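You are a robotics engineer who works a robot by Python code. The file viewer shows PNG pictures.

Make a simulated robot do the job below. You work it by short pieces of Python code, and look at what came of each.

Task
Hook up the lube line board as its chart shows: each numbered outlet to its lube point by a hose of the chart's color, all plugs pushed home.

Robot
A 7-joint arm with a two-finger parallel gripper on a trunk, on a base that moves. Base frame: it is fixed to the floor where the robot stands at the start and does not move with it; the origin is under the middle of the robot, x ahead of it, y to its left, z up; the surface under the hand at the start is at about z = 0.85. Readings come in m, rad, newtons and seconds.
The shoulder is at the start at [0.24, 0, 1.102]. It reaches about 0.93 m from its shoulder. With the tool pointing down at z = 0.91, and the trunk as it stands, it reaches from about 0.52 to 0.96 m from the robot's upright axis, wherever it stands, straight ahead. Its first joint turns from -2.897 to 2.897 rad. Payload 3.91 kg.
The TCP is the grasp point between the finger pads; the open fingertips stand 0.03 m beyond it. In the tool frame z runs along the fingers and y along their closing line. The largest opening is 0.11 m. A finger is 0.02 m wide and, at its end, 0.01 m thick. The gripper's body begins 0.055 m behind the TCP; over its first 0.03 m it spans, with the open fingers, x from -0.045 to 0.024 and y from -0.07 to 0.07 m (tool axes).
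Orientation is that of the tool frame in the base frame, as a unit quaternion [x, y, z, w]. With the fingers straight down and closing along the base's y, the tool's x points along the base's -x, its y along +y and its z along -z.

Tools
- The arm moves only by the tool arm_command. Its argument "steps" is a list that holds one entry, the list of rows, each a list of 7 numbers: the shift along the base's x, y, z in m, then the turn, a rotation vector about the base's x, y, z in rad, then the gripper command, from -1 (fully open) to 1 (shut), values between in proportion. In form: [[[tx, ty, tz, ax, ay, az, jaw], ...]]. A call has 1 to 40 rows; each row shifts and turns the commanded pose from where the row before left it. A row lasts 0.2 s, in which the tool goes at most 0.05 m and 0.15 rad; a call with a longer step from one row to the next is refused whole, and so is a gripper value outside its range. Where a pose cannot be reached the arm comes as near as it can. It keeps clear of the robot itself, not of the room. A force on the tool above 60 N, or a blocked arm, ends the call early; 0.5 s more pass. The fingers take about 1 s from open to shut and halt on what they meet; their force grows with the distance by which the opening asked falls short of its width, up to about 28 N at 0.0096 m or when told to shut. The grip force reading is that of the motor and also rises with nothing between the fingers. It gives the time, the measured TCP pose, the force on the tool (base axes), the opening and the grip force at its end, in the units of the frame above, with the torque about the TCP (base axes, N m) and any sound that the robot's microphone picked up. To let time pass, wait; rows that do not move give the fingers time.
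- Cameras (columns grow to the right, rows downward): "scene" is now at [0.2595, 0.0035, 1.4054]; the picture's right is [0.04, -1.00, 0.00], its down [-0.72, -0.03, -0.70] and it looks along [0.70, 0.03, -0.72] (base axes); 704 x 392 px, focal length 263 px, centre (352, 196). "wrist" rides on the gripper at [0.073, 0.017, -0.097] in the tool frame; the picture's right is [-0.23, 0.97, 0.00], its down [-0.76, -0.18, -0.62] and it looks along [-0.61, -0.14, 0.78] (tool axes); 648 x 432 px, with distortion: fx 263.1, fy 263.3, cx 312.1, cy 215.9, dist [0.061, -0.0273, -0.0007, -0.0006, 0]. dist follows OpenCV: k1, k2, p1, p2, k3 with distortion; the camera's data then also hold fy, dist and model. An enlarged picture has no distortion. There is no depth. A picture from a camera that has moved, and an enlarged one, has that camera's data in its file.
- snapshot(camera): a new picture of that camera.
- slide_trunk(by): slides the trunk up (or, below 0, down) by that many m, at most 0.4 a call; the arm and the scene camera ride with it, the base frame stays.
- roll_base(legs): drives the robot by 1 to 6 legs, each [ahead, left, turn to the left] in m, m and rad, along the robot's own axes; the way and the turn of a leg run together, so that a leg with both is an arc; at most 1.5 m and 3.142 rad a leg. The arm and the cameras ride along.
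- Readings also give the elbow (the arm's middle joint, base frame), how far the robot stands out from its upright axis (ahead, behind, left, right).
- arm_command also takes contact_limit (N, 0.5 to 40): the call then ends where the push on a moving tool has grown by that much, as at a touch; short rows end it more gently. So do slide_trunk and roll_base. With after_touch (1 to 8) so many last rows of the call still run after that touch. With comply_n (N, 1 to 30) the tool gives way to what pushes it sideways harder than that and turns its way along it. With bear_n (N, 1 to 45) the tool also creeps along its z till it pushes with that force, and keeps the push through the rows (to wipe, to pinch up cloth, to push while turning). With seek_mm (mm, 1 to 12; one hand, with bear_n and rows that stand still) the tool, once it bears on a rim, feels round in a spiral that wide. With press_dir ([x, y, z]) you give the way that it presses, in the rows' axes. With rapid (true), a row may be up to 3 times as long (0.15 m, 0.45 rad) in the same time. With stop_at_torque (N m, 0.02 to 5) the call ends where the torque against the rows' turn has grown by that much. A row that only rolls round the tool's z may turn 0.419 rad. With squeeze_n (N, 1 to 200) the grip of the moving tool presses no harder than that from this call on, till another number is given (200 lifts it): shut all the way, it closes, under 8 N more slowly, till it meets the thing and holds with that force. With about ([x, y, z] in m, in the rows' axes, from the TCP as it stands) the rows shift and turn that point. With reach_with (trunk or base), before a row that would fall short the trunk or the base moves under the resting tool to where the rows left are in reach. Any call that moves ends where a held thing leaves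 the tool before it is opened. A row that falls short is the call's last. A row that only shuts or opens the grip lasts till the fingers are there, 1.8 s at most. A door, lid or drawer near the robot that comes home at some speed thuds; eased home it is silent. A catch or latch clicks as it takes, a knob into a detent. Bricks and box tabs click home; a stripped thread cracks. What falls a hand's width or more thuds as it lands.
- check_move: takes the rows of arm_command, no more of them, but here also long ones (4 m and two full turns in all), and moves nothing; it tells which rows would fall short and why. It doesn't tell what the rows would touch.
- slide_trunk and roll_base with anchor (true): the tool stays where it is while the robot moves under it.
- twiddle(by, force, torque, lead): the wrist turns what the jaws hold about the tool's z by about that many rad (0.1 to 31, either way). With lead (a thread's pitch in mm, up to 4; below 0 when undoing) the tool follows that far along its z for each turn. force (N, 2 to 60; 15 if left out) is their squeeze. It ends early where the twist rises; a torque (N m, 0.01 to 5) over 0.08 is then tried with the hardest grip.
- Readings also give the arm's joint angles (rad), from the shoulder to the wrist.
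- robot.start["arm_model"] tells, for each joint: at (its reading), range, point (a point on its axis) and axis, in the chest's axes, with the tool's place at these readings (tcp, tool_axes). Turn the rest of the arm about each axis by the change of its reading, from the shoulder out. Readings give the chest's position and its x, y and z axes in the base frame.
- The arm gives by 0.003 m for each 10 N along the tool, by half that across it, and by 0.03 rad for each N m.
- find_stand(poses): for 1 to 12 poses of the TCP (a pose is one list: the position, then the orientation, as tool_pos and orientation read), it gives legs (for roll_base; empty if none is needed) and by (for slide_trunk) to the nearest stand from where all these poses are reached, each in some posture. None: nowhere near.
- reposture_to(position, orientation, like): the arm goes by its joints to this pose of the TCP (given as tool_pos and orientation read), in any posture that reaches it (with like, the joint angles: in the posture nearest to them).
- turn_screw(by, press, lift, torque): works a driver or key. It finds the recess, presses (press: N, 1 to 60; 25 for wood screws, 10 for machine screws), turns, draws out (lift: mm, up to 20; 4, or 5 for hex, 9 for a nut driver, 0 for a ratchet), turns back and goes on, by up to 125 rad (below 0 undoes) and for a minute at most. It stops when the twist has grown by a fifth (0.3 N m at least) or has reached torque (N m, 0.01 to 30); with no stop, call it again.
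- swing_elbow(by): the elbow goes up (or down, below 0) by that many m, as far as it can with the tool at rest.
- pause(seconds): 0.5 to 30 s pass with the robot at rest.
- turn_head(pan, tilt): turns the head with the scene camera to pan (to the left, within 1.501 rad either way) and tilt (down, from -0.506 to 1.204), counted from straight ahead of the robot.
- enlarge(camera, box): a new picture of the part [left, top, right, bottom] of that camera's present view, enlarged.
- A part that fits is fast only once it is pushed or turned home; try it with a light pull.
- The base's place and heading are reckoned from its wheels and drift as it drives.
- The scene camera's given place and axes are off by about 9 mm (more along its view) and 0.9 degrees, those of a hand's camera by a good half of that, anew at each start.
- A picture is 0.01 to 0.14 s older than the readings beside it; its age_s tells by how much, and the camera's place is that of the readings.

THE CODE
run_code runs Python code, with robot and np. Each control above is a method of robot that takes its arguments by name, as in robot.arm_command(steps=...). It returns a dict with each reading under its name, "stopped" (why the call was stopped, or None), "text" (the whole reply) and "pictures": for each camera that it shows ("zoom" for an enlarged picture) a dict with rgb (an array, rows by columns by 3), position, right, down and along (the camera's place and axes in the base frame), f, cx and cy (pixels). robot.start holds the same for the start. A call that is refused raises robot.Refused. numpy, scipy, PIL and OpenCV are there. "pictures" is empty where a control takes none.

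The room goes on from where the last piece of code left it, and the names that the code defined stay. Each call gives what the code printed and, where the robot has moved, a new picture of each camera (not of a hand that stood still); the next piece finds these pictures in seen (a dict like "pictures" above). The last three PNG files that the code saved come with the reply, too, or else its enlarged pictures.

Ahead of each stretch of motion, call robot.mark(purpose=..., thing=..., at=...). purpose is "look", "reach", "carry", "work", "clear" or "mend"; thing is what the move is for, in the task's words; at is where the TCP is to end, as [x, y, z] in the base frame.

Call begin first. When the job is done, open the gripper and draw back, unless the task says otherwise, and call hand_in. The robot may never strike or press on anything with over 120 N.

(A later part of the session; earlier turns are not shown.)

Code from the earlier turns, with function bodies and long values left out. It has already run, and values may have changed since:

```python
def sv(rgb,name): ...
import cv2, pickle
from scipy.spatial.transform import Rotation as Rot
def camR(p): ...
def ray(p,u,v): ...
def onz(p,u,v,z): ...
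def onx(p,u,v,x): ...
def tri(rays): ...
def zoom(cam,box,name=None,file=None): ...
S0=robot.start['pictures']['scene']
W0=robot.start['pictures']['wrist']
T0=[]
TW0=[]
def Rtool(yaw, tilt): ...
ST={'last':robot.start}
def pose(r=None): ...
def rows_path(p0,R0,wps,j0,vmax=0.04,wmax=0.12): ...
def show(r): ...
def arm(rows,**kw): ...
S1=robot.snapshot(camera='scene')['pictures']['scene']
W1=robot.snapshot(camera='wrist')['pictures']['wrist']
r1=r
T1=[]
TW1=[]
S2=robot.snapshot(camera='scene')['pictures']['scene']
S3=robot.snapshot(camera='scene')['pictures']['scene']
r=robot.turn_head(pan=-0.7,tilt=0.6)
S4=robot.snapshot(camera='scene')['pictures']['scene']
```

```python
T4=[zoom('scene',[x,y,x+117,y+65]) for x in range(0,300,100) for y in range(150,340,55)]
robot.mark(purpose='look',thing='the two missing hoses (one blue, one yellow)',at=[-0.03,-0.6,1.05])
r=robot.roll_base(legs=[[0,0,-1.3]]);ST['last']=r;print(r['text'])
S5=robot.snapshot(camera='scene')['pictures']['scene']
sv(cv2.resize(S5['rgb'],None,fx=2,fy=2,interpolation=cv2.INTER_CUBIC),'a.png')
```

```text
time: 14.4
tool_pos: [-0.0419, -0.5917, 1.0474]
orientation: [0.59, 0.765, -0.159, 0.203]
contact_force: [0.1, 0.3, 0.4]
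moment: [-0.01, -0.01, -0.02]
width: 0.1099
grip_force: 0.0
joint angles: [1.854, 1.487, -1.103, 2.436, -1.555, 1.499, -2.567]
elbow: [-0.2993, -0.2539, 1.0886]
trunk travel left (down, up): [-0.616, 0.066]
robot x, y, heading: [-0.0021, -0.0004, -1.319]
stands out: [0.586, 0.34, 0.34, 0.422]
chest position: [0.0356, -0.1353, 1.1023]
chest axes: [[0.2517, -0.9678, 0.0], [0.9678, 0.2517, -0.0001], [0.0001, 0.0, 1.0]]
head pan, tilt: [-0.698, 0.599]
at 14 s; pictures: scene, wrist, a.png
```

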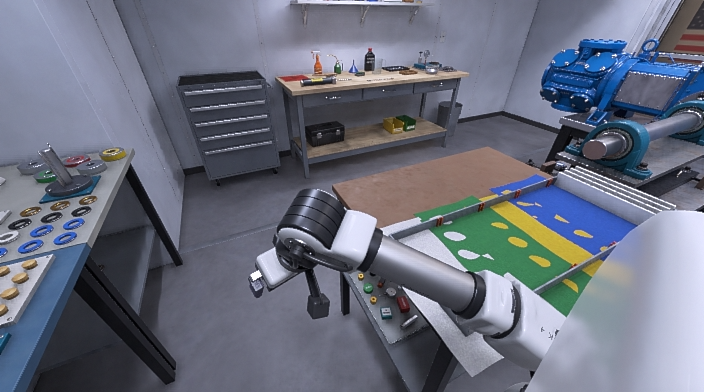

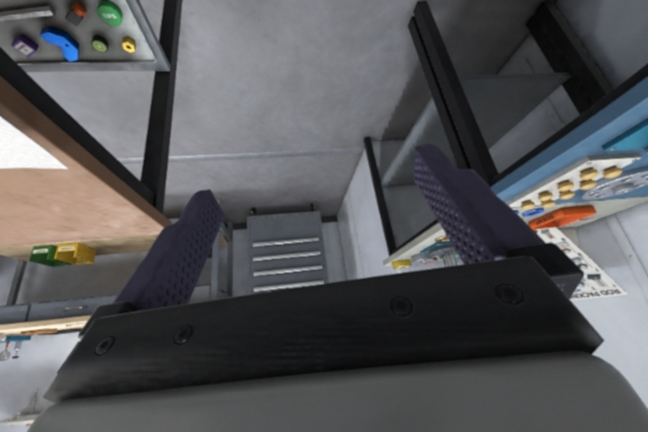

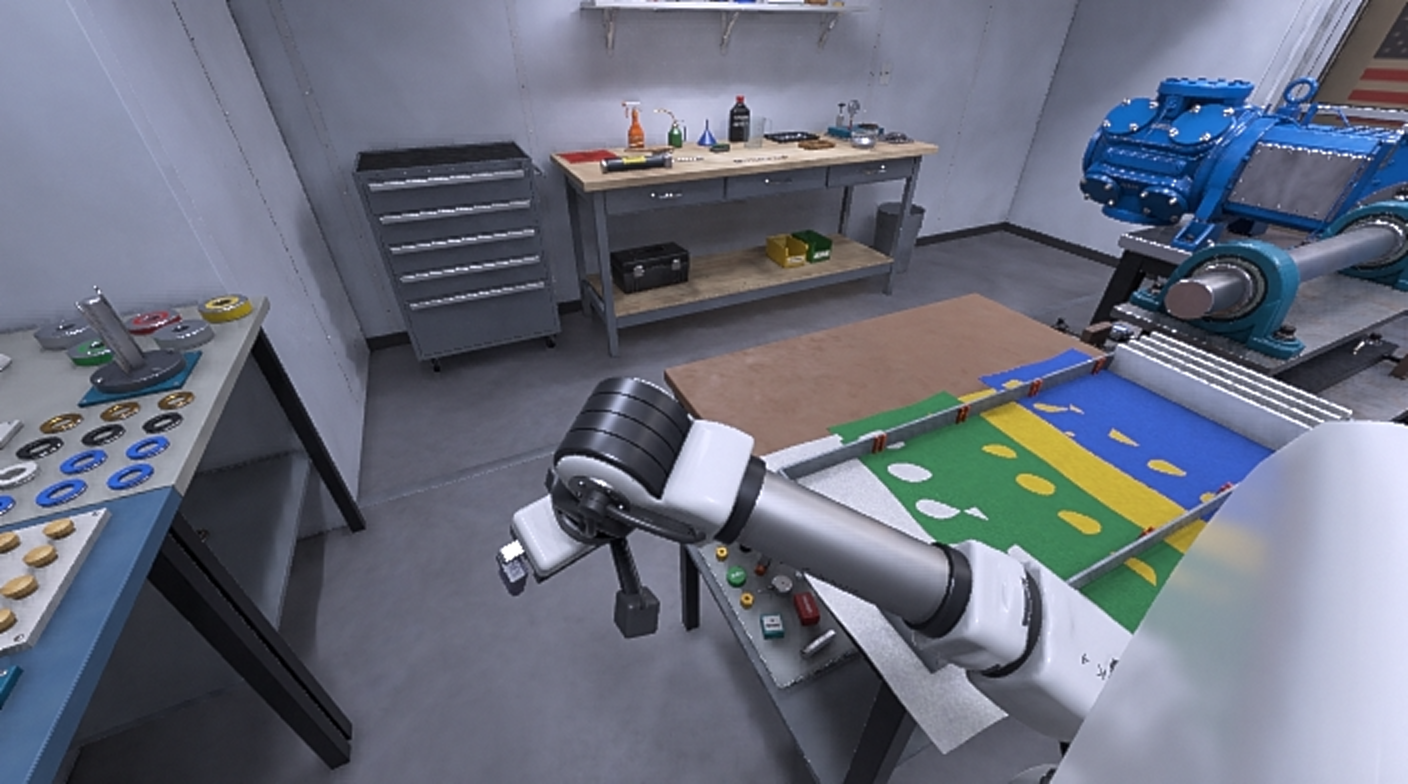

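```python
zoom('scene',[330,250,500,392],None,'a.png')
zoom('scene',[480,20,704,240],None,'b.png')
r=robot.turn_head(pan=-1.5,tilt=0.45);ST['last']=r
S6=robot.snapshot(camera='scene')['pictures']['scene']
sv(cv2.resize(S6['rgb'],None,fx=2,fy=2,interpolation=cv2.INTER_CUBIC),'c.png')
```

```text
at 16 s; pictures: scene, wrist, a.png, b.png, c.png
```

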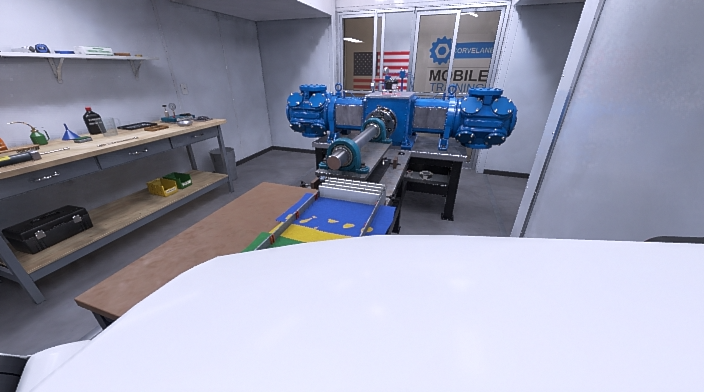

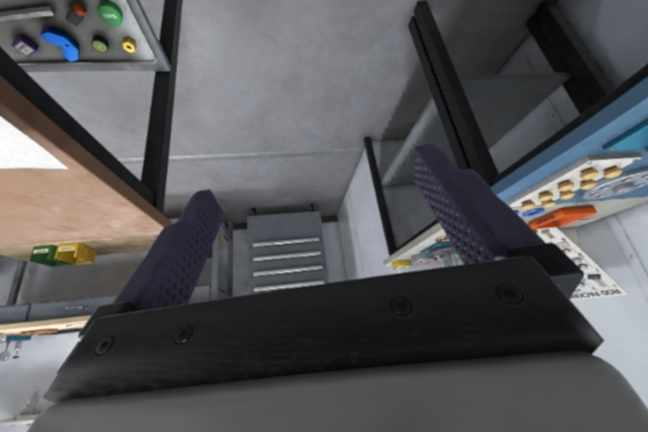

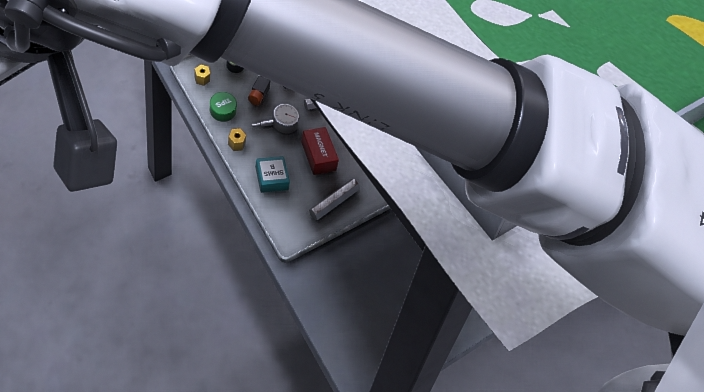

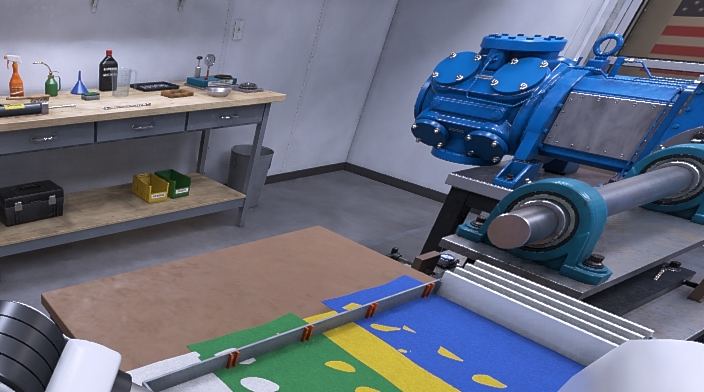

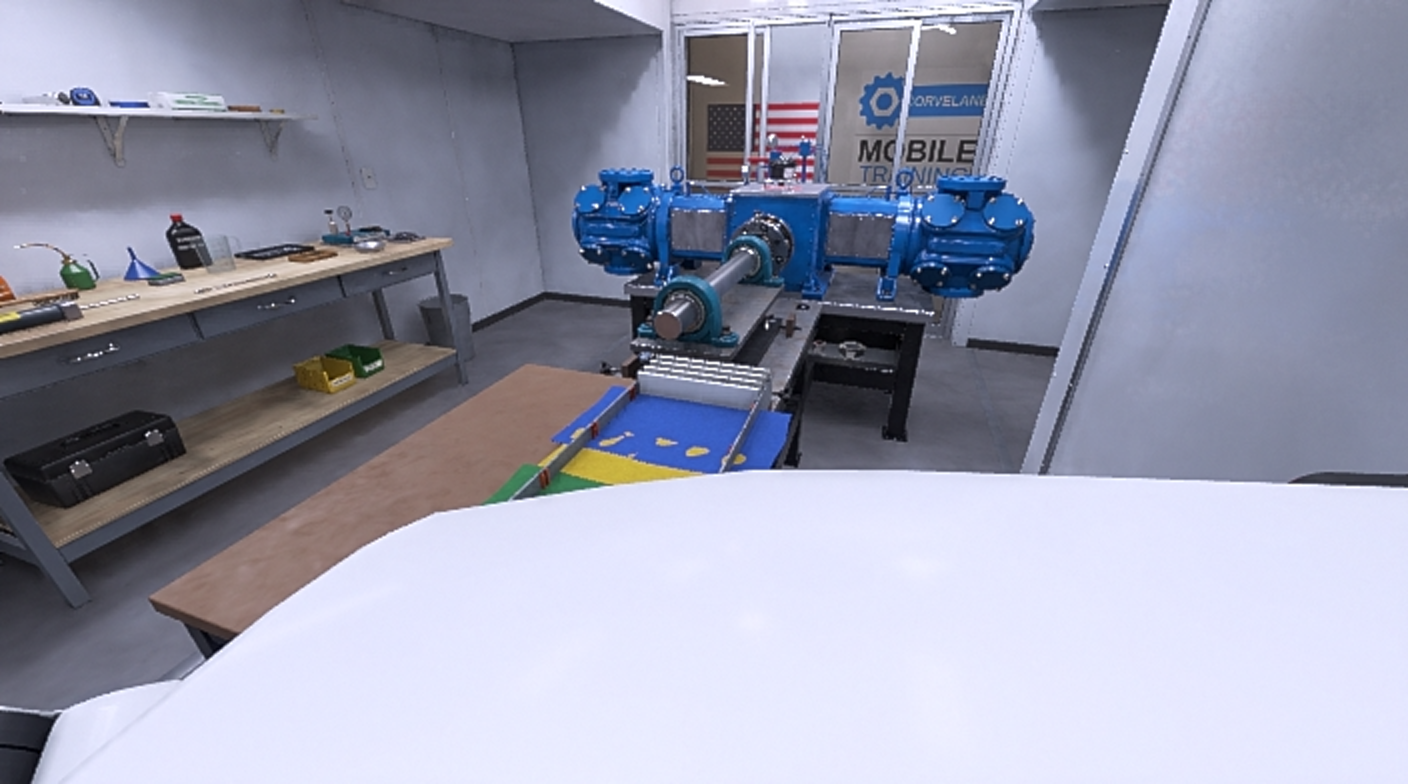

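```python
r=robot.turn_head(pan=0.75,tilt=0.75);ST['last']=r
S7=robot.snapshot(camera='scene')['pictures']['scene']
sv(cv2.resize(S7['rgb'],None,fx=2,fy=2,interpolation=cv2.INTER_CUBIC),'c.png')
print({k:v for k,v in S7.items() if k!='rgb'})
```

```text
{'position': array([ 0.1205, -0.2141,  1.4091]), 'right': array([-0.5373, -0.8434,  0.    ]), 'down': array([-0.5756,  0.3667, -0.7309]), 'along': array([ 0.6164, -0.3927, -0.6825]), 'f': 262.7, 'cx': 352.0, 'cy': 196.0, 'age_s': 0.035}
at 18 s; pictures: scene, wrist, c.png
```

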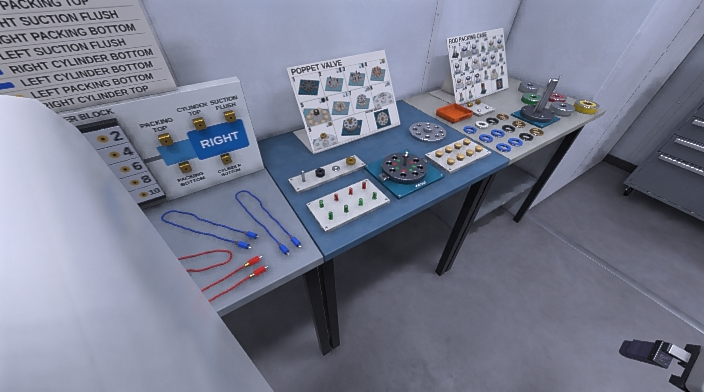

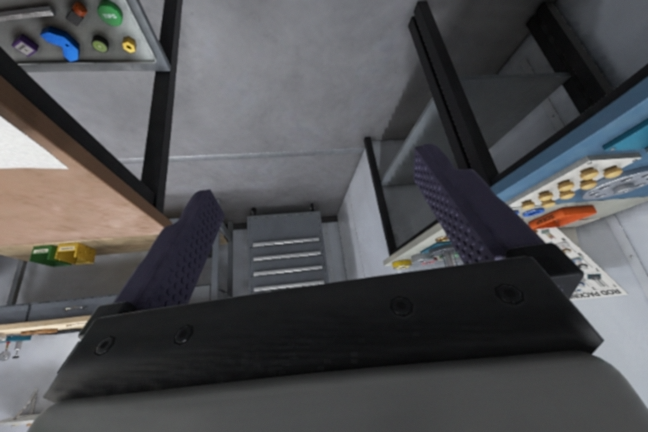

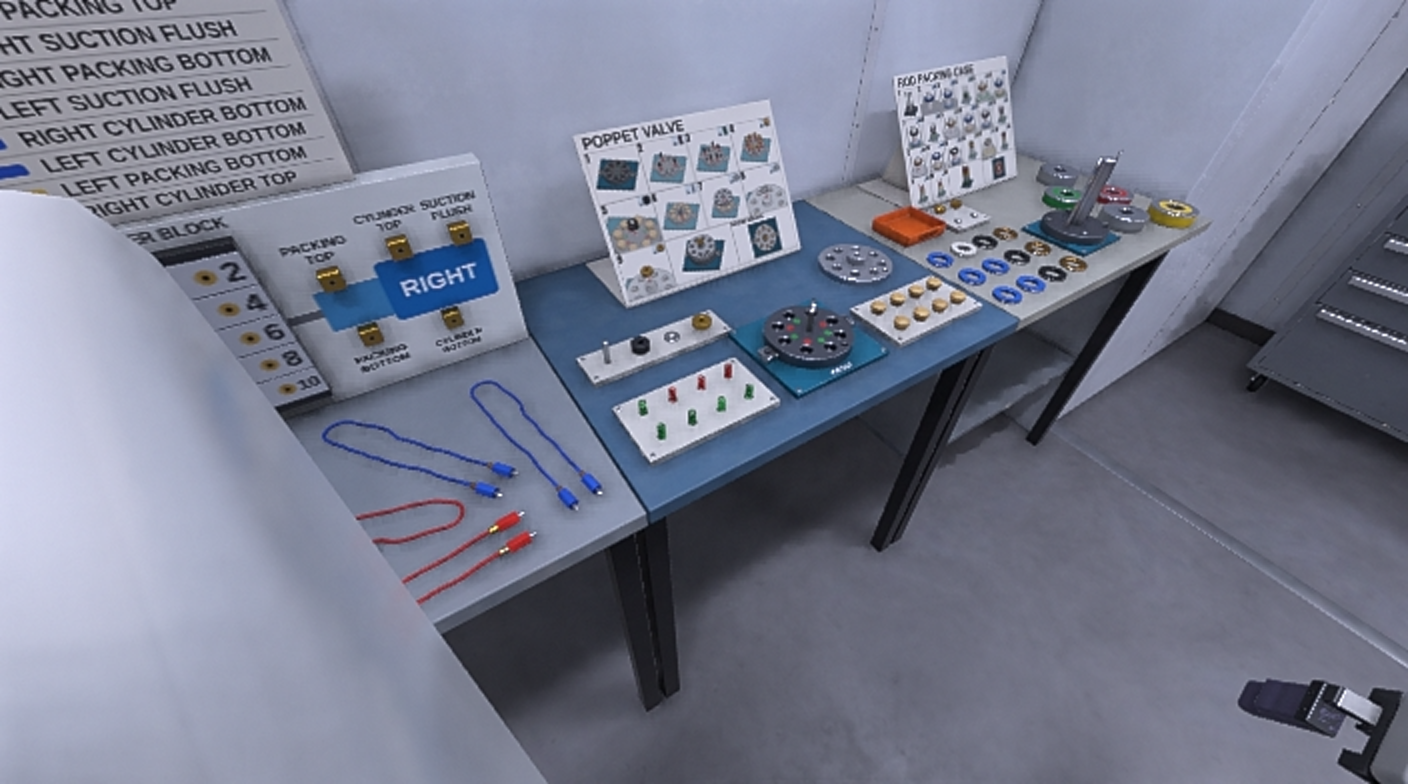

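```python
zoom('scene',[430,130,600,240],None,'a.png')
r=robot.turn_head(pan=0.0,tilt=0.68);ST['last']=r
S8=robot.snapshot(camera='scene')['pictures']['scene']
zoom('scene',[340,20,704,200],None,'b.png')
zoom('wrist',[380,20,640,230],None,'c.png')
```

```text
at 20 s; pictures: scene, wrist, a.png, b.png, c.png
```

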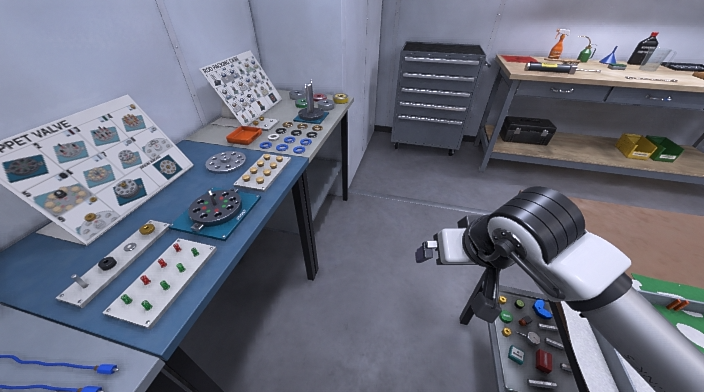

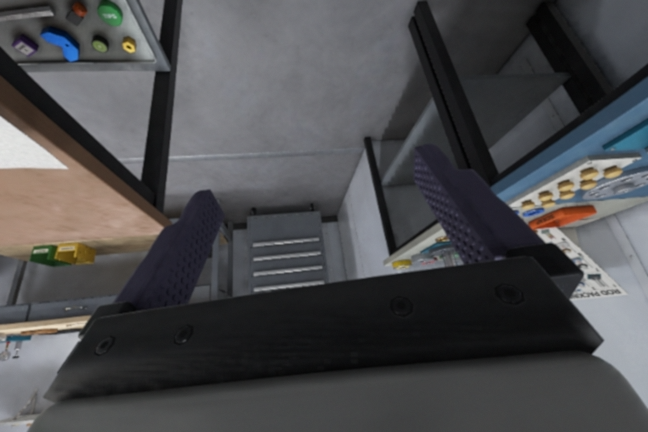

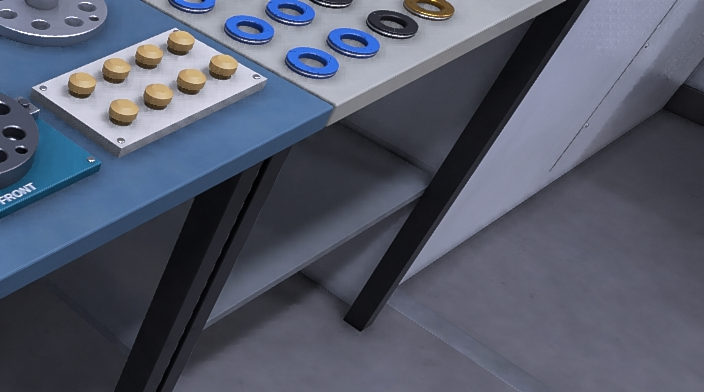

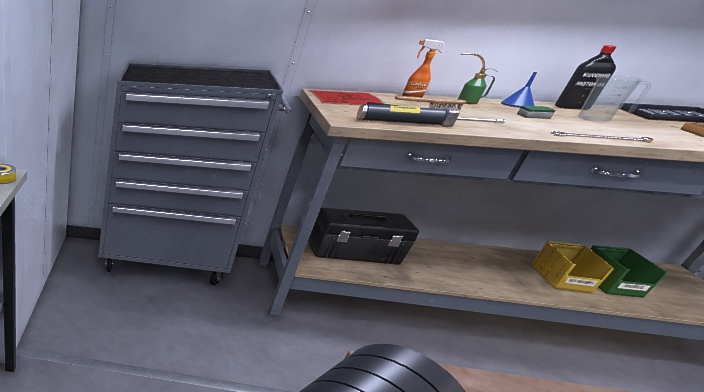

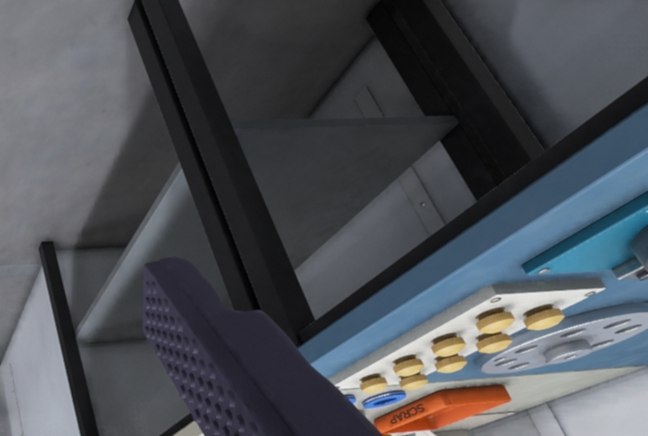

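```python
AM=robot.start['arm_model']
q_at=np.array(AM['at']);PT=np.array(AM['point']);AX=np.array(AM['axis']);AX/=np.linalg.norm(AX,axis=1)[:,None]
QR=np.array(AM['range']);TCP0=np.array(AM['tcp']);RT0=np.array(AM['tool_axes']).T
def rodr(a,t):
    K=np.array([[0,-a[2],a[1]],[a[2],0,-a[0]],[-a[1],a[0],0]]);return np.eye(3)+np.sin(t)*K+(1-np.cos(t))*K@K
def fk(q,full=False):
    R=np.eye(3);t=np.zeros(3);pts=[];axs=[]
    for i in range(7):
        pts.append(R@PT[i]+t);axs.append(R@AX[i])
        Ri=rodr(AX[i],q[i]-q_at[i]);t=t+R@(PT[i]-Ri@PT[i]);R=R@Ri
    p=R@TCP0+t;Rt=R@RT0
    return (p,Rt,np.array(pts),np.array(axs)) if full else (p,Rt)
def ik(p,R,q0,chest,Rc=np.eye(3),it=100,null=0.05):
    p=Rc.T@(np.array(p)-chest);R=Rc.T@R;q=np.array(q0,float)
    mid=QR.mean(1);half=(QR[:,1]-QR[:,0])/2
    for k in range(it):
        pp,RR,pts,axs=fk(q,True)
        e=np.r_[p-pp,0.3*Rot.from_matrix(R@RR.T).as_rotvec()]
        J=np.vstack([np.cross(axs,pp-pts).T,0.3*axs.T])
        Ji=J.T@np.linalg.inv(J@J.T+1e-5*np.eye(6))
        g=-((q-mid)/half)**7
        dq=Ji@e+(np.eye(7)-Ji@J)@g*null*(k<it-8)
        dq*=min(1,0.3/np.abs(dq).max()) if np.abs(dq).max()>0 else 1
        q=np.clip(q+dq,QR[:,0],QR[:,1])
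    pp,RR,pts,axs=fk(q,True)
    return q,np.linalg.norm(p-pp),np.linalg.norm(Rot.from_matrix(R@RR.T).as_rotvec()),Rc@pts[3]+chest
ch=np.array(r1['chest position'])
p,Rq=fk(np.array(r1['joint angles']));print(p+ch,r1['tool_pos'],Rot.from_matrix(Rq).as_quat())
q1=np.array(r1['joint angles'])
def track(pa,ya,pb,yb,q,tilt=30,n=12,chest=ch,Rc=np.eye(3)):
    for s in np.linspace(0,1,n)[1:]:
        q,e1,e2,el=ik(np.array(pa)*(1-s)+np.array(pb)*s,Rtool(np.radians(ya*(1-s)+yb*s),np.radians(tilt)),q,chest,Rc,it=25)
    return q,e1,e2,el
qh,_,_,_=track([0.56,-0.19,1.05],0,[0.8,0,1.0],0,q1)
print('home',qh)
for n,(p,y) in {'Y1a':([0.846,0.022],-92),'Y1b':([0.78,0.03],-103),'Y2a':([0.654,0.32],125),'Y2b':([0.632,0.297],122),'Y3a':([0.58,0.26],98),'Y3b':([0.53,0.255],105),'B1a':([0.74,0.315],30),'R1a':([0.713,0.095],65),'B2a':([0.64,-0.228],-140),'B3a':([0.553,-0.283],-165),'R2a':([0.557,-0.21],-85)}.items():
    q,e1,e2,el=track([0.8,0,1.0],0,[*p,0.883],y,qh);print(n,q.round(2),round(e1,4),round(e2,3),el.round(2))
for p in [[0.87,0.31,1.08],[0.87,-0.3,1.08],[0.85,0,0.93],[0.87,0.24,0.96],[0.87,-0.24,0.96]]:
    q,e1,e2,el=track([0.8,0,1.0],0,p,0,qh);print(p,q.round(2),round(e1,4),round(e2,3),el.round(2))
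```

```text
[ 0.5625 -0.1893  1.0464] [0.5631, -0.1889, 1.0474] [-0.0005  0.9659 -0.0012  0.2588]
home [ 0.9828  1.6995 -1.4555  1.9449 -1.8475  1.3398 -2.1284]
Y1a [ 0.39  1.71 -1.88  1.26 -1.67  1.72 -0.71] 0.0 0.0 [ 0.58 -0.11  1.14]
Y1b [ 0.46  1.78 -1.91  1.48 -1.52  1.75 -0.39] 0.0 0.0 [ 0.57 -0.13  1.16]
Y2a [ 0.34  1.14 -1.28  1.69 -1.56  1.57 -3.  ] 0.0 1.029 [ 0.56 -0.08  0.96]
Y2b [ 0.44  1.14 -1.33  1.83 -1.56  1.54 -3.  ] 0.0 0.937 [ 0.55 -0.11  0.96]
Y3a [ 0.68  1.49 -1.65  2.2  -1.57  1.04 -3.  ] 0.0 0.361 [ 0.54 -0.2   1.07]
Y3b [ 0.7   1.48 -1.65  2.31 -1.57  1.06 -3.  ] 0.0 0.393 [ 0.54 -0.21  1.06]
B1a [ 0.35  1.59 -1.69  1.85 -2.05  1.18 -2.05] 0.0 0.0 [ 0.59 -0.09  1.1 ]
R1a [ 1.02  1.56 -1.67  2.06 -1.57  0.97 -3.  ] 0.0 0.254 [ 0.46 -0.29  1.09]
B2a [ 1.16  1.83 -1.9   1.79 -1.45  1.72 -0.14] 0.0 0.0 [ 0.41 -0.31  1.18]
B3a [ 1.42  1.85 -1.89  1.86 -1.34  1.71  0.09] 0.0 0.0 [ 0.32 -0.34  1.19]
R2a [ 1.49  1.8  -1.8   2.39 -1.94  1.63 -0.73] 0.0 0.0 [ 0.3  -0.35  1.18]
[0.87, 0.31, 1.08] [ 0.09  1.82 -1.48  1.21 -1.84  1.51 -2.02] 0.0 0.0 [0.59 0.   1.19]
[0.87, -0.3, 1.08] [ 1.14  1.7  -1.32  1.24 -1.59  1.33 -3.  ] 0.0 0.014 [ 0.42 -0.31  1.16]
[0.85, 0, 0.93] [ 0.89  1.63 -1.6   1.78 -1.94  1.21 -2.16] 0.0 0.0 [ 0.49 -0.26  1.12]
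[0.87, 0.24, 0.96] [ 0.31  1.68 -1.6   1.47 -1.94  1.35 -1.92] 0.0 0.0 [ 0.59 -0.08  1.14]
[0.87, -0.24, 0.96] [ 1.17  1.63 -1.54  1.47 -1.69  1.11 -2.79] 0.0 0.0 [ 0.41 -0.32  1.12]
at 20 s; pictures: none, as the robot has not moved
```

```python
robot.mark(purpose='reach',thing='the hoses on the lube line table',at=[0.563,-0.189,1.047])
r=robot.roll_base(legs=[[0,0,1.31]]);ST['last']=r;print(r['text'])
S9=robot.snapshot(camera='scene')['pictures']['scene'];W9=robot.snapshot(camera='wrist')['pictures']['wrist'];r9=r
zoom('scene',[440,215,540,385],None,'a.png')
zoom('scene',[230,340,420,392],None,'b.png')
```

```text
time: 23.8
tool_pos: [0.5652, -0.1783, 1.0476]
orientation: [-0.009, 0.966, 0.001, 0.259]
contact_force: [0.6, -0.1, 0.6]
moment: [0.03, -0.01, 0.01]
width: 0.1099
grip_force: 0.0
joint angles: [1.854, 1.487, -1.103, 2.436, -1.555, 1.499, -2.566]
elbow: [0.1765, -0.3533, 1.089]
trunk travel left (down, up): [-0.616, 0.066]
robot x, y, heading: [-0.0019, -0.0013, 0.017]
stands out: [0.586, 0.34, 0.34, 0.422]
chest position: [0.1391, 0.0025, 1.1]
chest axes: [[0.9998, 0.0174, 0.0], [-0.0174, 0.9998, 0.0001], [0.0, -0.0001, 1.0]]
head pan, tilt: [0.002, 0.681]
at 24 s; pictures: scene, wrist, a.png, b.png
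```

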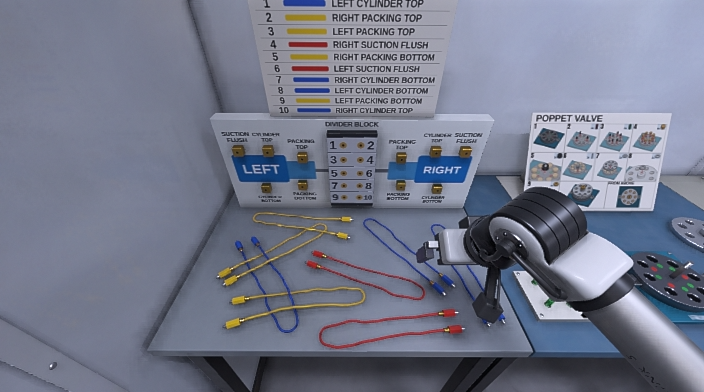

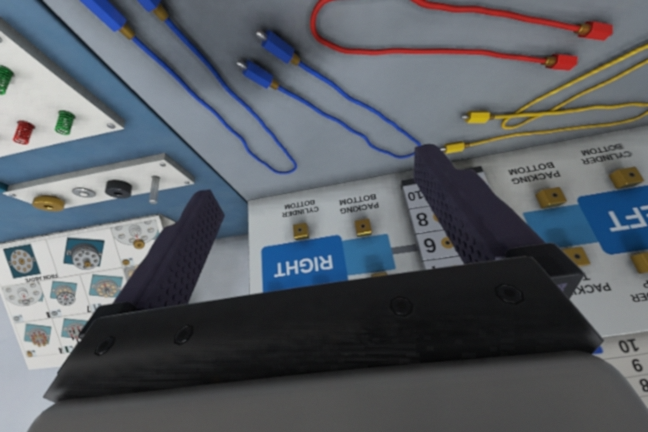

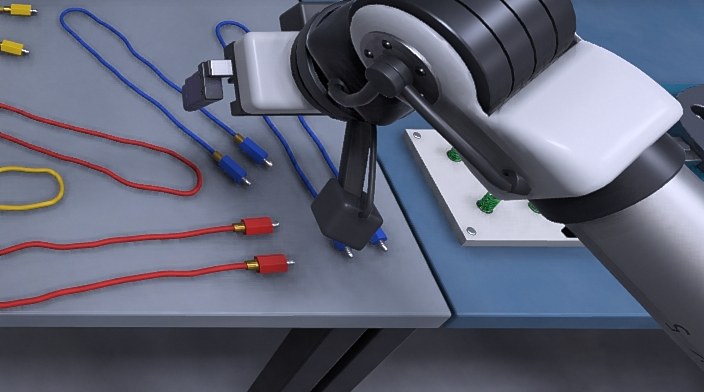

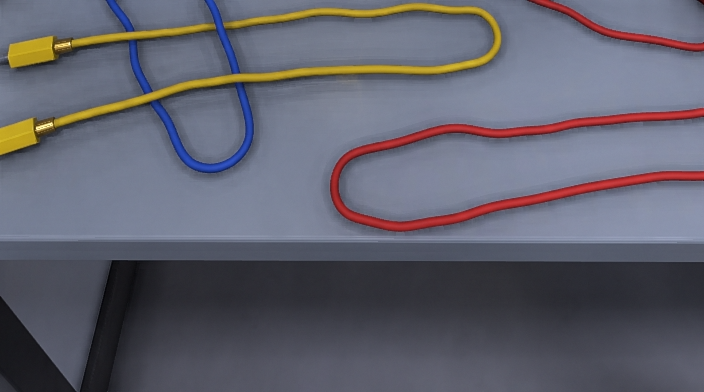

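```python
from scipy import ndimage as ndi
def proj(p,X):
    Xc=(np.atleast_2d(X)-p['position'])@camR(p)
    x,y=Xc[:,0]/Xc[:,2],Xc[:,1]/Xc[:,2]
    if p.get('dist') is not None:
        k1,k2,p1,p2,k3=p['dist'];r2=x*x+y*y;g=1+k1*r2+k2*r2*r2
        x,y=x*g+2*p1*x*y+p2*(r2+2*x*x),y*g+p1*(r2+2*y*y)+2*p2*x*y
    return np.c_[p['f']*x+p['cx'],p.get('fy',p['f'])*y+p['cy']].squeeze()
def dark(p,u,v,rad=12,win=7):
    g=p['rgb'].astype(float).max(2);g=ndi.gaussian_filter(g,1.0)
    H,W=g.shape;yy,xx=np.mgrid[:H,:W]
    gs=ndi.gaussian_filter(g,2)-ndi.gaussian_filter(g,7)
    m=(xx-u)**2+(yy-v)**2<rad**2
    i=np.argmin(np.where(m,gs,1e9));v0,u0=divmod(i,W)
    for _ in range(3):
        m=(xx-u0)**2+(yy-v0)**2<win**2
        lo=g[m].min();hi=np.percentile(g[m],75);w=np.clip((lo+0.5*(hi-lo))-g,0,None)*m
        u0,v0=(w*xx).sum()/w.sum(),(w*yy).sum()/w.sum()
    return u0,v0
PP={'1':(344.5,145.5),'2':(360.5,145.5),'3':(344.5,159.5),'4':(360,160),'5':(345,173),'6':(360,173),'7':(345,185.5),'8':(359.5,186),'9':(345,197.5),'10':(359.5,198),
'LSF':(237,153),'LCT':(266.5,152),'LPT':(301.5,158),'LCB':(265.5,190),'LPB':(302,186),'RPT':(401.5,158.5),'RCT':(437,153),'RSF':(466.5,153.5),'RPB':(400.5,187),'RCB':(437,190)}
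OBS=[]  # (view, name, unit ray in given camera axes)
def camray(p,u,v):
    o,d=ray(p,u+0.5,v+0.5);return camR(p).T@d
tiles=[]
for n,(u,v) in PP.items():
    z=zoom('scene',[u-58,v-32,u+59,v+33])
    o,d=ray(S9,u,v);uu,vv=proj(z,o+d)
    a,b=dark(z,uu,vv,rad=14,win=8)
    OBS.append(('S9',n,camray(z,a,b)))
    im=z['rgb'].copy();cv2.circle(im,(int(round(a)),int(round(b))),1,(255,0,0),-1)
    tiles.append(cv2.resize(im[int(b)-45:int(b)+45,int(a)-45:int(a)+45],None,fx=1.5,fy=1.5))
sv(np.vstack([np.hstack(tiles[i:i+5]) for i in range(0,20,5)]),'a.png')
print(z['f'],z['cx'],z['cy'],u,v)
VIEW={'S9':S9,'S0':S0,'S1':S1,'S4':S4,'W0':W0,'W1':W1,'W9':W9}
for vw,n,c in OBS:
    d=camR(S9)@c;o=S9['position'];print(n,o+d*(0.885-o[0])/d[0])
```

```text
1580.8 -162.5 229.1 437 190
1 [0.885  0.0394 1.0856]
2 [ 0.885  -0.0069  1.0859]
3 [0.885  0.0396 1.0414]
4 [ 0.885  -0.0067  1.0417]
5 [0.885  0.0397 0.9973]
6 [ 0.885  -0.0065  0.9977]
7 [0.885  0.0399 0.9532]
8 [ 0.885  -0.0063  0.9536]
9 [0.885  0.0401 0.9091]
10 [ 0.885  -0.0061  0.9095]
LSF [0.885  0.3261 1.0609]
LCT [0.885  0.2443 1.0613]
LPT [0.885  0.1529 1.0417]
LCB [0.885  0.2752 0.9339]
LPB [0.885  0.1632 0.9471]
RPT [ 0.885  -0.1191  1.0435]
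RCT [ 0.885  -0.2089  1.0638]
RSF [ 0.885  -0.2882  1.0644]
RPB [ 0.885  -0.1284  0.9496]
RCB [ 0.885  -0.2378  0.9386]
at 24 s; pictures: a.png
```

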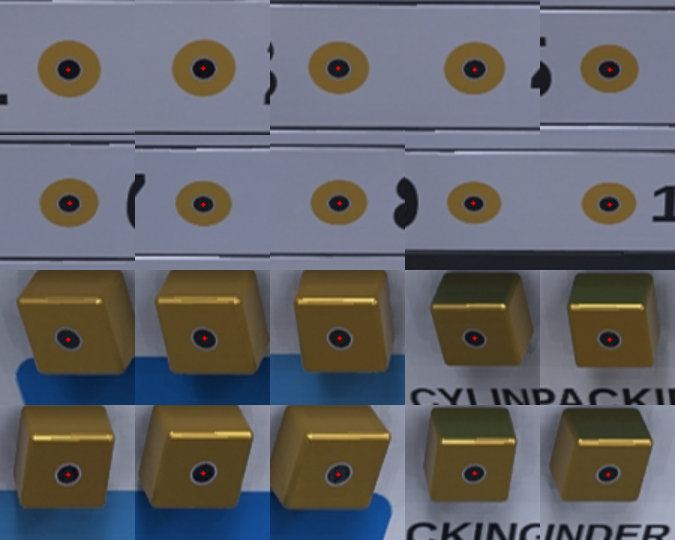

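```python
P0={}
for vw,n,c in OBS:
    d=camR(S9)@c;o=S9['position'];P0[n]=o+d*(0.885-o[0])/d[0]
TW9=[zoom('wrist',[x,y,x+108,y+72]) for x in range(60,560,90) for y in range(0,300,60)]
def best_tile(T,X):
    bb=None
    for t in T:
        u,v=proj(t,X);H,W=t['rgb'].shape[:2];m=min(u,W-u,v,H-v)
        if bb is None or m>bb[0]: bb=(m,t,u,v)
    return bb
def crop(im,a,b,h=45):
    im=cv2.copyMakeBorder(im,200,200,200,200,cv2.BORDER_CONSTANT);a=int(round(a))+200;b=int(round(b))+200
    return im[b-h:b+h,a-h:a+h].copy()
CAND={}
rowsim=[]
for vw,T in [('S0',T0),('S1',T1),('S4',T4),('W0',TW0),('W1',TW1),('W9',TW9)]:
    tl=[]
    for n in PP:
        m,t,u,v=best_tile(T,P0[n])
        if m<-20: tl.append(np.zeros((100,100,3),np.uint8));continue
        c=crop(t['rgb'],u,v,50);cv2.putText(c,vw+n,(0,10),0,0.4,(255,255,255));tl.append(c)
    rowsim+= [np.hstack(tl[:10]),np.hstack(tl[10:])]
sv(np.vstack(rowsim),'a.png')
```

```text
at 24 s; pictures: a.png
```

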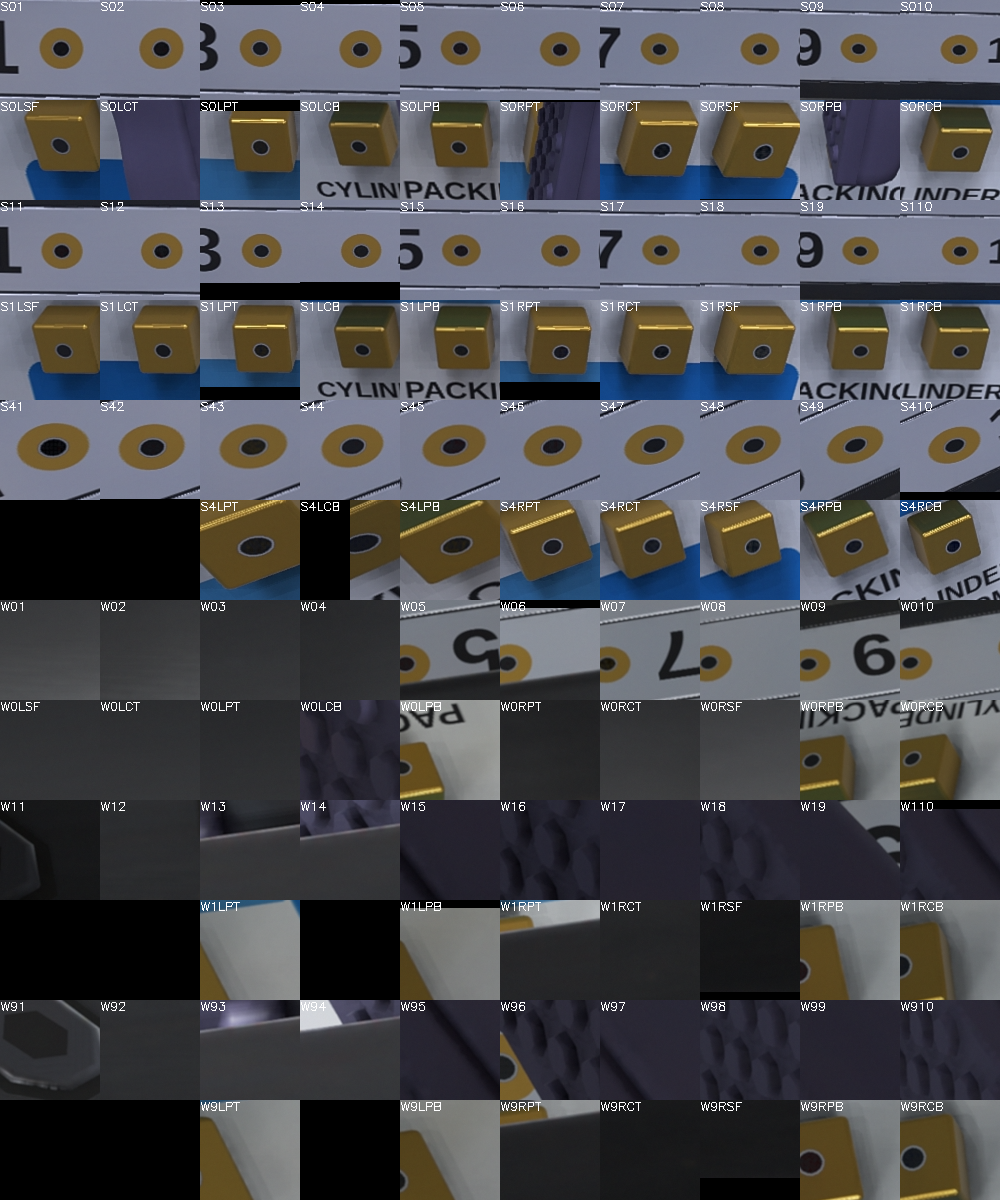

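```python
def findhole(T,vwp,X,du=0,dv=0,rad=22,win=None):
    # du,dv: offset in zoom px
    m,t,u,v=best_tile(T,X); o,d=ray(t,u+du,v+dv)
    m,t,u,v=best_tile(T,o+d*0.5)
    dist=(X-t['position'])@t['along'];w=win or max(8,0.0036*t['f']/dist)
    a,b=dark(t,u,v,rad=rad,win=w);return t,a,b
sel={'S0':(T0,[n for n in PP if n not in('LCT','RPT','RPB')],10,0),'S1':(T1,list(PP),10,0),'S4':(T4,[n for n in PP if n not in('LSF','LCT','LCB')],4,-4),
'W0':(TW0,['5','6','7','8','9','10','LPB','RPB','RCB'],-42,13),'W1':(TW1,['RPB','RCB'],-46,18),'W9':(TW9,['RPB','RCB','6'],-40,12)}
OBS=[o for o in OBS if o[0]=='S9'];tl=[]
def addobs(vw,n,t,a,b):
    OBS.append((vw,n,camray(t,a,b)));im=t['rgb'].copy();cv2.circle(im,(int(round(a)),int(round(b))),1,(255,0,0),-1);c=crop(im,a,b,40);cv2.putText(c,vw+n,(0,10),0,0.4,(255,255,255));tl.append(c)
for vw,(T,ns,du,dv) in sel.items():
    for n in ns: addobs(vw,n,*findhole(T,VIEW[vw],P0[n],du,dv))
for vw,T,L_ in [('W1',TW1,{'LPB':(560,196),'LPT':(582,257),'LCB':(637,177)}),('W9',TW9,{'LPB':(553,198),'LPT':(575,259),'LCB':(627,179)})]:
    for n,(u,v) in L_.items():
        o,d=ray(VIEW[vw],u,v);addobs(vw,n,*findhole(T,VIEW[vw],o+d*0.55,0,0,rad=30,win=14))
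def sheet(tl,n=12):
    tl=tl+[np.zeros_like(tl[0])]*((-len(tl))%n);return np.vstack([np.hstack(tl[i:i+n]) for i in range(0,len(tl),n)])
sv(sheet(tl),'a.png')
```

```text
at 24 s; pictures: a.png
```

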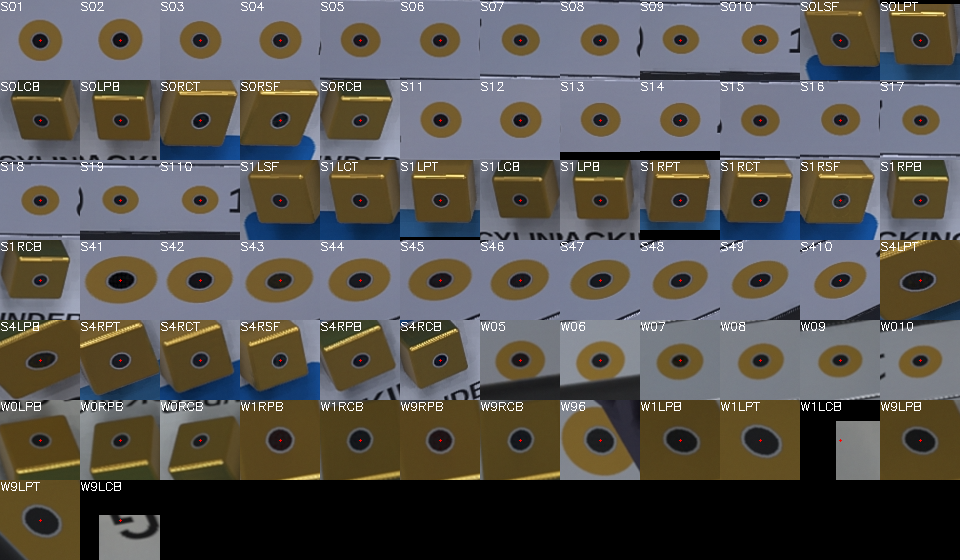

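```python
from scipy.optimize import least_squares
OBS=[o for o in OBS if not(o[0] in('W1','W9') and o[1]=='LCB')]
OLD={'S0','S1','S4','W0','W1'}
DIV=[str(i) for i in range(1,11)];LP=[n for n in PP if n not in DIV]
EXTRA={}   # free points: name -> initial guess
def rv(v): return Rot.from_rotvec(v).as_matrix()
def bundle(verbose=True):
    views=sorted({o[0] for o in OBS});ex=sorted({o[1] for o in OBS if o[1] not in PP})
    def unpack(x):
        d={'sm':x[0:6],'wm':x[6:12],'dr':x[12:15],'b':x[15:22]}
        d['lp']=x[22:42].reshape(10,2);k=42
        d['v']={v:x[k+6*i:k+6*i+6] for i,v in enumerate(views)};k+=6*len(views)
        d['ex']={n:x[k+3*i:k+3*i+3] for i,n in enumerate(ex)}
        x0,y0,z0,yaw,dy,dz,dx=d['b'];Rb=rv([0,0,yaw]);P={}
        for i,n in enumerate(DIV): P[n]=np.array([x0,y0,z0])+Rb@np.array([0,dy/2*(1 if i%2==0 else -1),dz*(2-i//2)])
        for i,n in enumerate(LP): P[n]=np.array([x0,y0,z0])+Rb@np.array([dx,*d['lp'][i]])
        P.update(d['ex']);d['P']=P;return d
    def cam(d,v):
        p=VIEW[v];R=camR(p);U,_,Vt=np.linalg.svd(R);R=U@Vt;o=np.array(p['position']);m=d['sm'] if v[0]=='S' else d['wm'];e=d['v'][v]
        o=o+R@m[:3]+e[:3];R=rv(e[3:])@R@rv(m[3:])
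        if v in OLD:
            Rd=rv([0,0,d['dr'][2]]);o=Rd@o+np.r_[d['dr'][:2],0];R=Rd@R
        return o,R
    def res(x):
        d=unpack(x);C={v:cam(d,v) for v in views};r=[]
        for v,n,c in OBS:
            o,R=C[v];w=R.T@(d['P'][n]-o);w/=np.linalg.norm(w);r.append((w-c)/(0.0004 if n in PP else 0.001))
        r+=[d['sm'][:3]/0.007,d['sm'][3:]/0.012,d['wm'][:3]/0.004,d['wm'][3:]/0.007,d['dr']/np.array([.006,.006,.02])]
        for v in views: r+=[d['v'][v][:3]/0.0007,d['v'][v][3:]/0.0025]
        return np.concatenate(r)
    x=np.r_[np.zeros(15),0.885,0.0166,0.9975,0,0.046,0.044,0,np.array([P0[n][1:]-[0.0166,0.9975] for n in LP]).ravel(),np.zeros(6*len(views)),np.array([EXTRA[n] for n in ex]).ravel()]
    s=least_squares(res,x,x_scale=0.01,loss='soft_l1',f_scale=2);d=unpack(s.x);d['C']={v:cam(d,v) for v in views}
    sd=np.sqrt(np.diag(np.linalg.pinv(s.jac.T@s.jac)))
    if verbose:
        print('cost',s.cost,'n',len(OBS));print('scene',d['sm'],sd[:6]);print('wrist',d['wm'],sd[6:12]);print('drift',d['dr']);print('board',d['b'],sd[15:22])
        rr=res(s.x)[:3*len(OBS)].reshape(-1,3);e=np.linalg.norm(rr,axis=1)
        print('worst',[(OBS[i][0],OBS[i][1],round(e[i],1)) for i in np.argsort(-e)[:5]])
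    return d
BA=bundle()
for n in PP: print(n,BA['P'][n])
for v,e in BA['v'].items(): print(v,e)
```

```text
cost 5.98083685400354 n 92
scene [-0.0001 -0.0069  0.0037 -0.0046  0.0104  0.0032] [0.0016 0.0023 0.0021 0.0028 0.0035 0.0029]
wrist [-0.0001 -0.0016 -0.0014 -0.0021  0.0059 -0.003 ] [0.0023 0.0024 0.0021 0.0034 0.0036 0.0027]
drift [-0.0001  0.0006  0.0041]
board [0.886  0.0083 1.0004 0.0064 0.046  0.044  0.0003] [0.0027 0.0033 0.003  0.0051 0.0002 0.0002 0.0004]
worst [('S4', 'LPT', np.float64(0.9)), ('S4', 'LPB', np.float64(0.9)), ('S4', '1', np.float64(0.9)), ('S4', '3', np.float64(0.6)), ('S0', 'LPT', np.float64(0.5))]
1 [0.8859 0.0313 1.0883]
2 [ 0.8862 -0.0147  1.0883]
3 [0.8859 0.0313 1.0443]
4 [ 0.8862 -0.0147  1.0443]
5 [0.8859 0.0313 1.0004]
6 [ 0.8862 -0.0147  1.0004]
7 [0.8859 0.0313 0.9564]
8 [ 0.8862 -0.0147  0.9564]
9 [0.8859 0.0313 0.9125]
10 [ 0.8862 -0.0147  0.9125]
LSF [0.8843 0.3132 1.0653]
LCT [0.8849 0.2332 1.0652]
LPT [0.8854 0.1432 1.0452]
LCB [0.8847 0.2631 0.9394]
LPB [0.8854 0.1533 0.9514]
RPT [ 0.8872 -0.1267  1.0452]
RCT [ 0.8878 -0.2167  1.0651]
RSF [ 0.8883 -0.2967  1.0652]
RPB [ 0.8872 -0.1366  0.9512]
RCB [ 0.8879 -0.2467  0.9392]
S0 [ 0.0001 -0.     -0.0001 -0.0005 -0.0001  0.0001]
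S1 [-0.0001  0.      0.0001 -0.      0.0002  0.0002]
S4 [ 0.      0.      0.      0.0003 -0.0003  0.0001]
S9 [ 0.     -0.      0.     -0.0001  0.0002 -0.0008]
W0 [-0.      0.      0.      0.0008  0.     -0.0005]
W1 [ 0.      0.     -0.0003  0.0002  0.0013  0.    ]
W9 [-0.     -0.      0.0003 -0.0013 -0.0017  0.0008]
at 24 s; pictures: none, as the robot has not moved
```

```python
def corr(p,kind,old=False,e=None):
    R=camR(p);U,_,Vt=np.linalg.svd(R);R=U@Vt;o=np.array(p['position'],float);m=BA['sm'] if kind=='S' else BA['wm']
    o=o+R@m[:3];R=R@rv(m[3:])
    if e is not None: o=o+e[:3];R=rv(e[3:])@R
    if old:
        Rd=rv([0,0,BA['dr'][2]]);o=Rd@o+np.r_[BA['dr'][:2],0];R=Rd@R
    q=dict(p);q.update(position=o,right=R[:,0],down=R[:,1],along=R[:,2]);return q
def zoom_at(cam,X,base,half=None):
    # base: present full picture of that camera
    kind='S' if cam=='scene' else 'W'
    u,v=proj(corr(base,kind),X);H,W=base['rgb'].shape[:2]
    hw=half or W/12;hh=hw*H/W
    u=np.clip(u,hw,W-hw);v=np.clip(v,hh,H-hh)
    return corr(zoom(cam,[round(u-hw),round(v-hh),round(u-hw)+round(2*hw),round(v-hh)+round(2*hh)]),kind)
zs=zoom_at('scene',[0.54,-0.215,0.857],S9)
zw=zoom_at('wrist',[0.63,-0.215,0.857],W9)
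zs2=zoom_at('scene',[0.63,-0.215,0.857],S9)
def big(z,X,h=100,k=4):
    u,v=proj(z,X);u,v=int(u),int(v);c=crop(z['rgb'],u,v,h);print('origin',u-h,v-h,'k',k);return cv2.resize(c,None,fx=k,fy=k,interpolation=cv2.INTER_CUBIC)
sv(big(zs,[0.54,-0.215,0.857],130),'a.png');sv(big(zw,[0.63,-0.215,0.857],210,2.5),'b.png');sv(big(zs2,[0.63,-0.215,0.857],130),'c.png')
```

```text
origin 224 66 k 4
origin 115 4 k 2.5
origin 223 69 k 4
at 24 s; pictures: a.png, b.png, c.png
```

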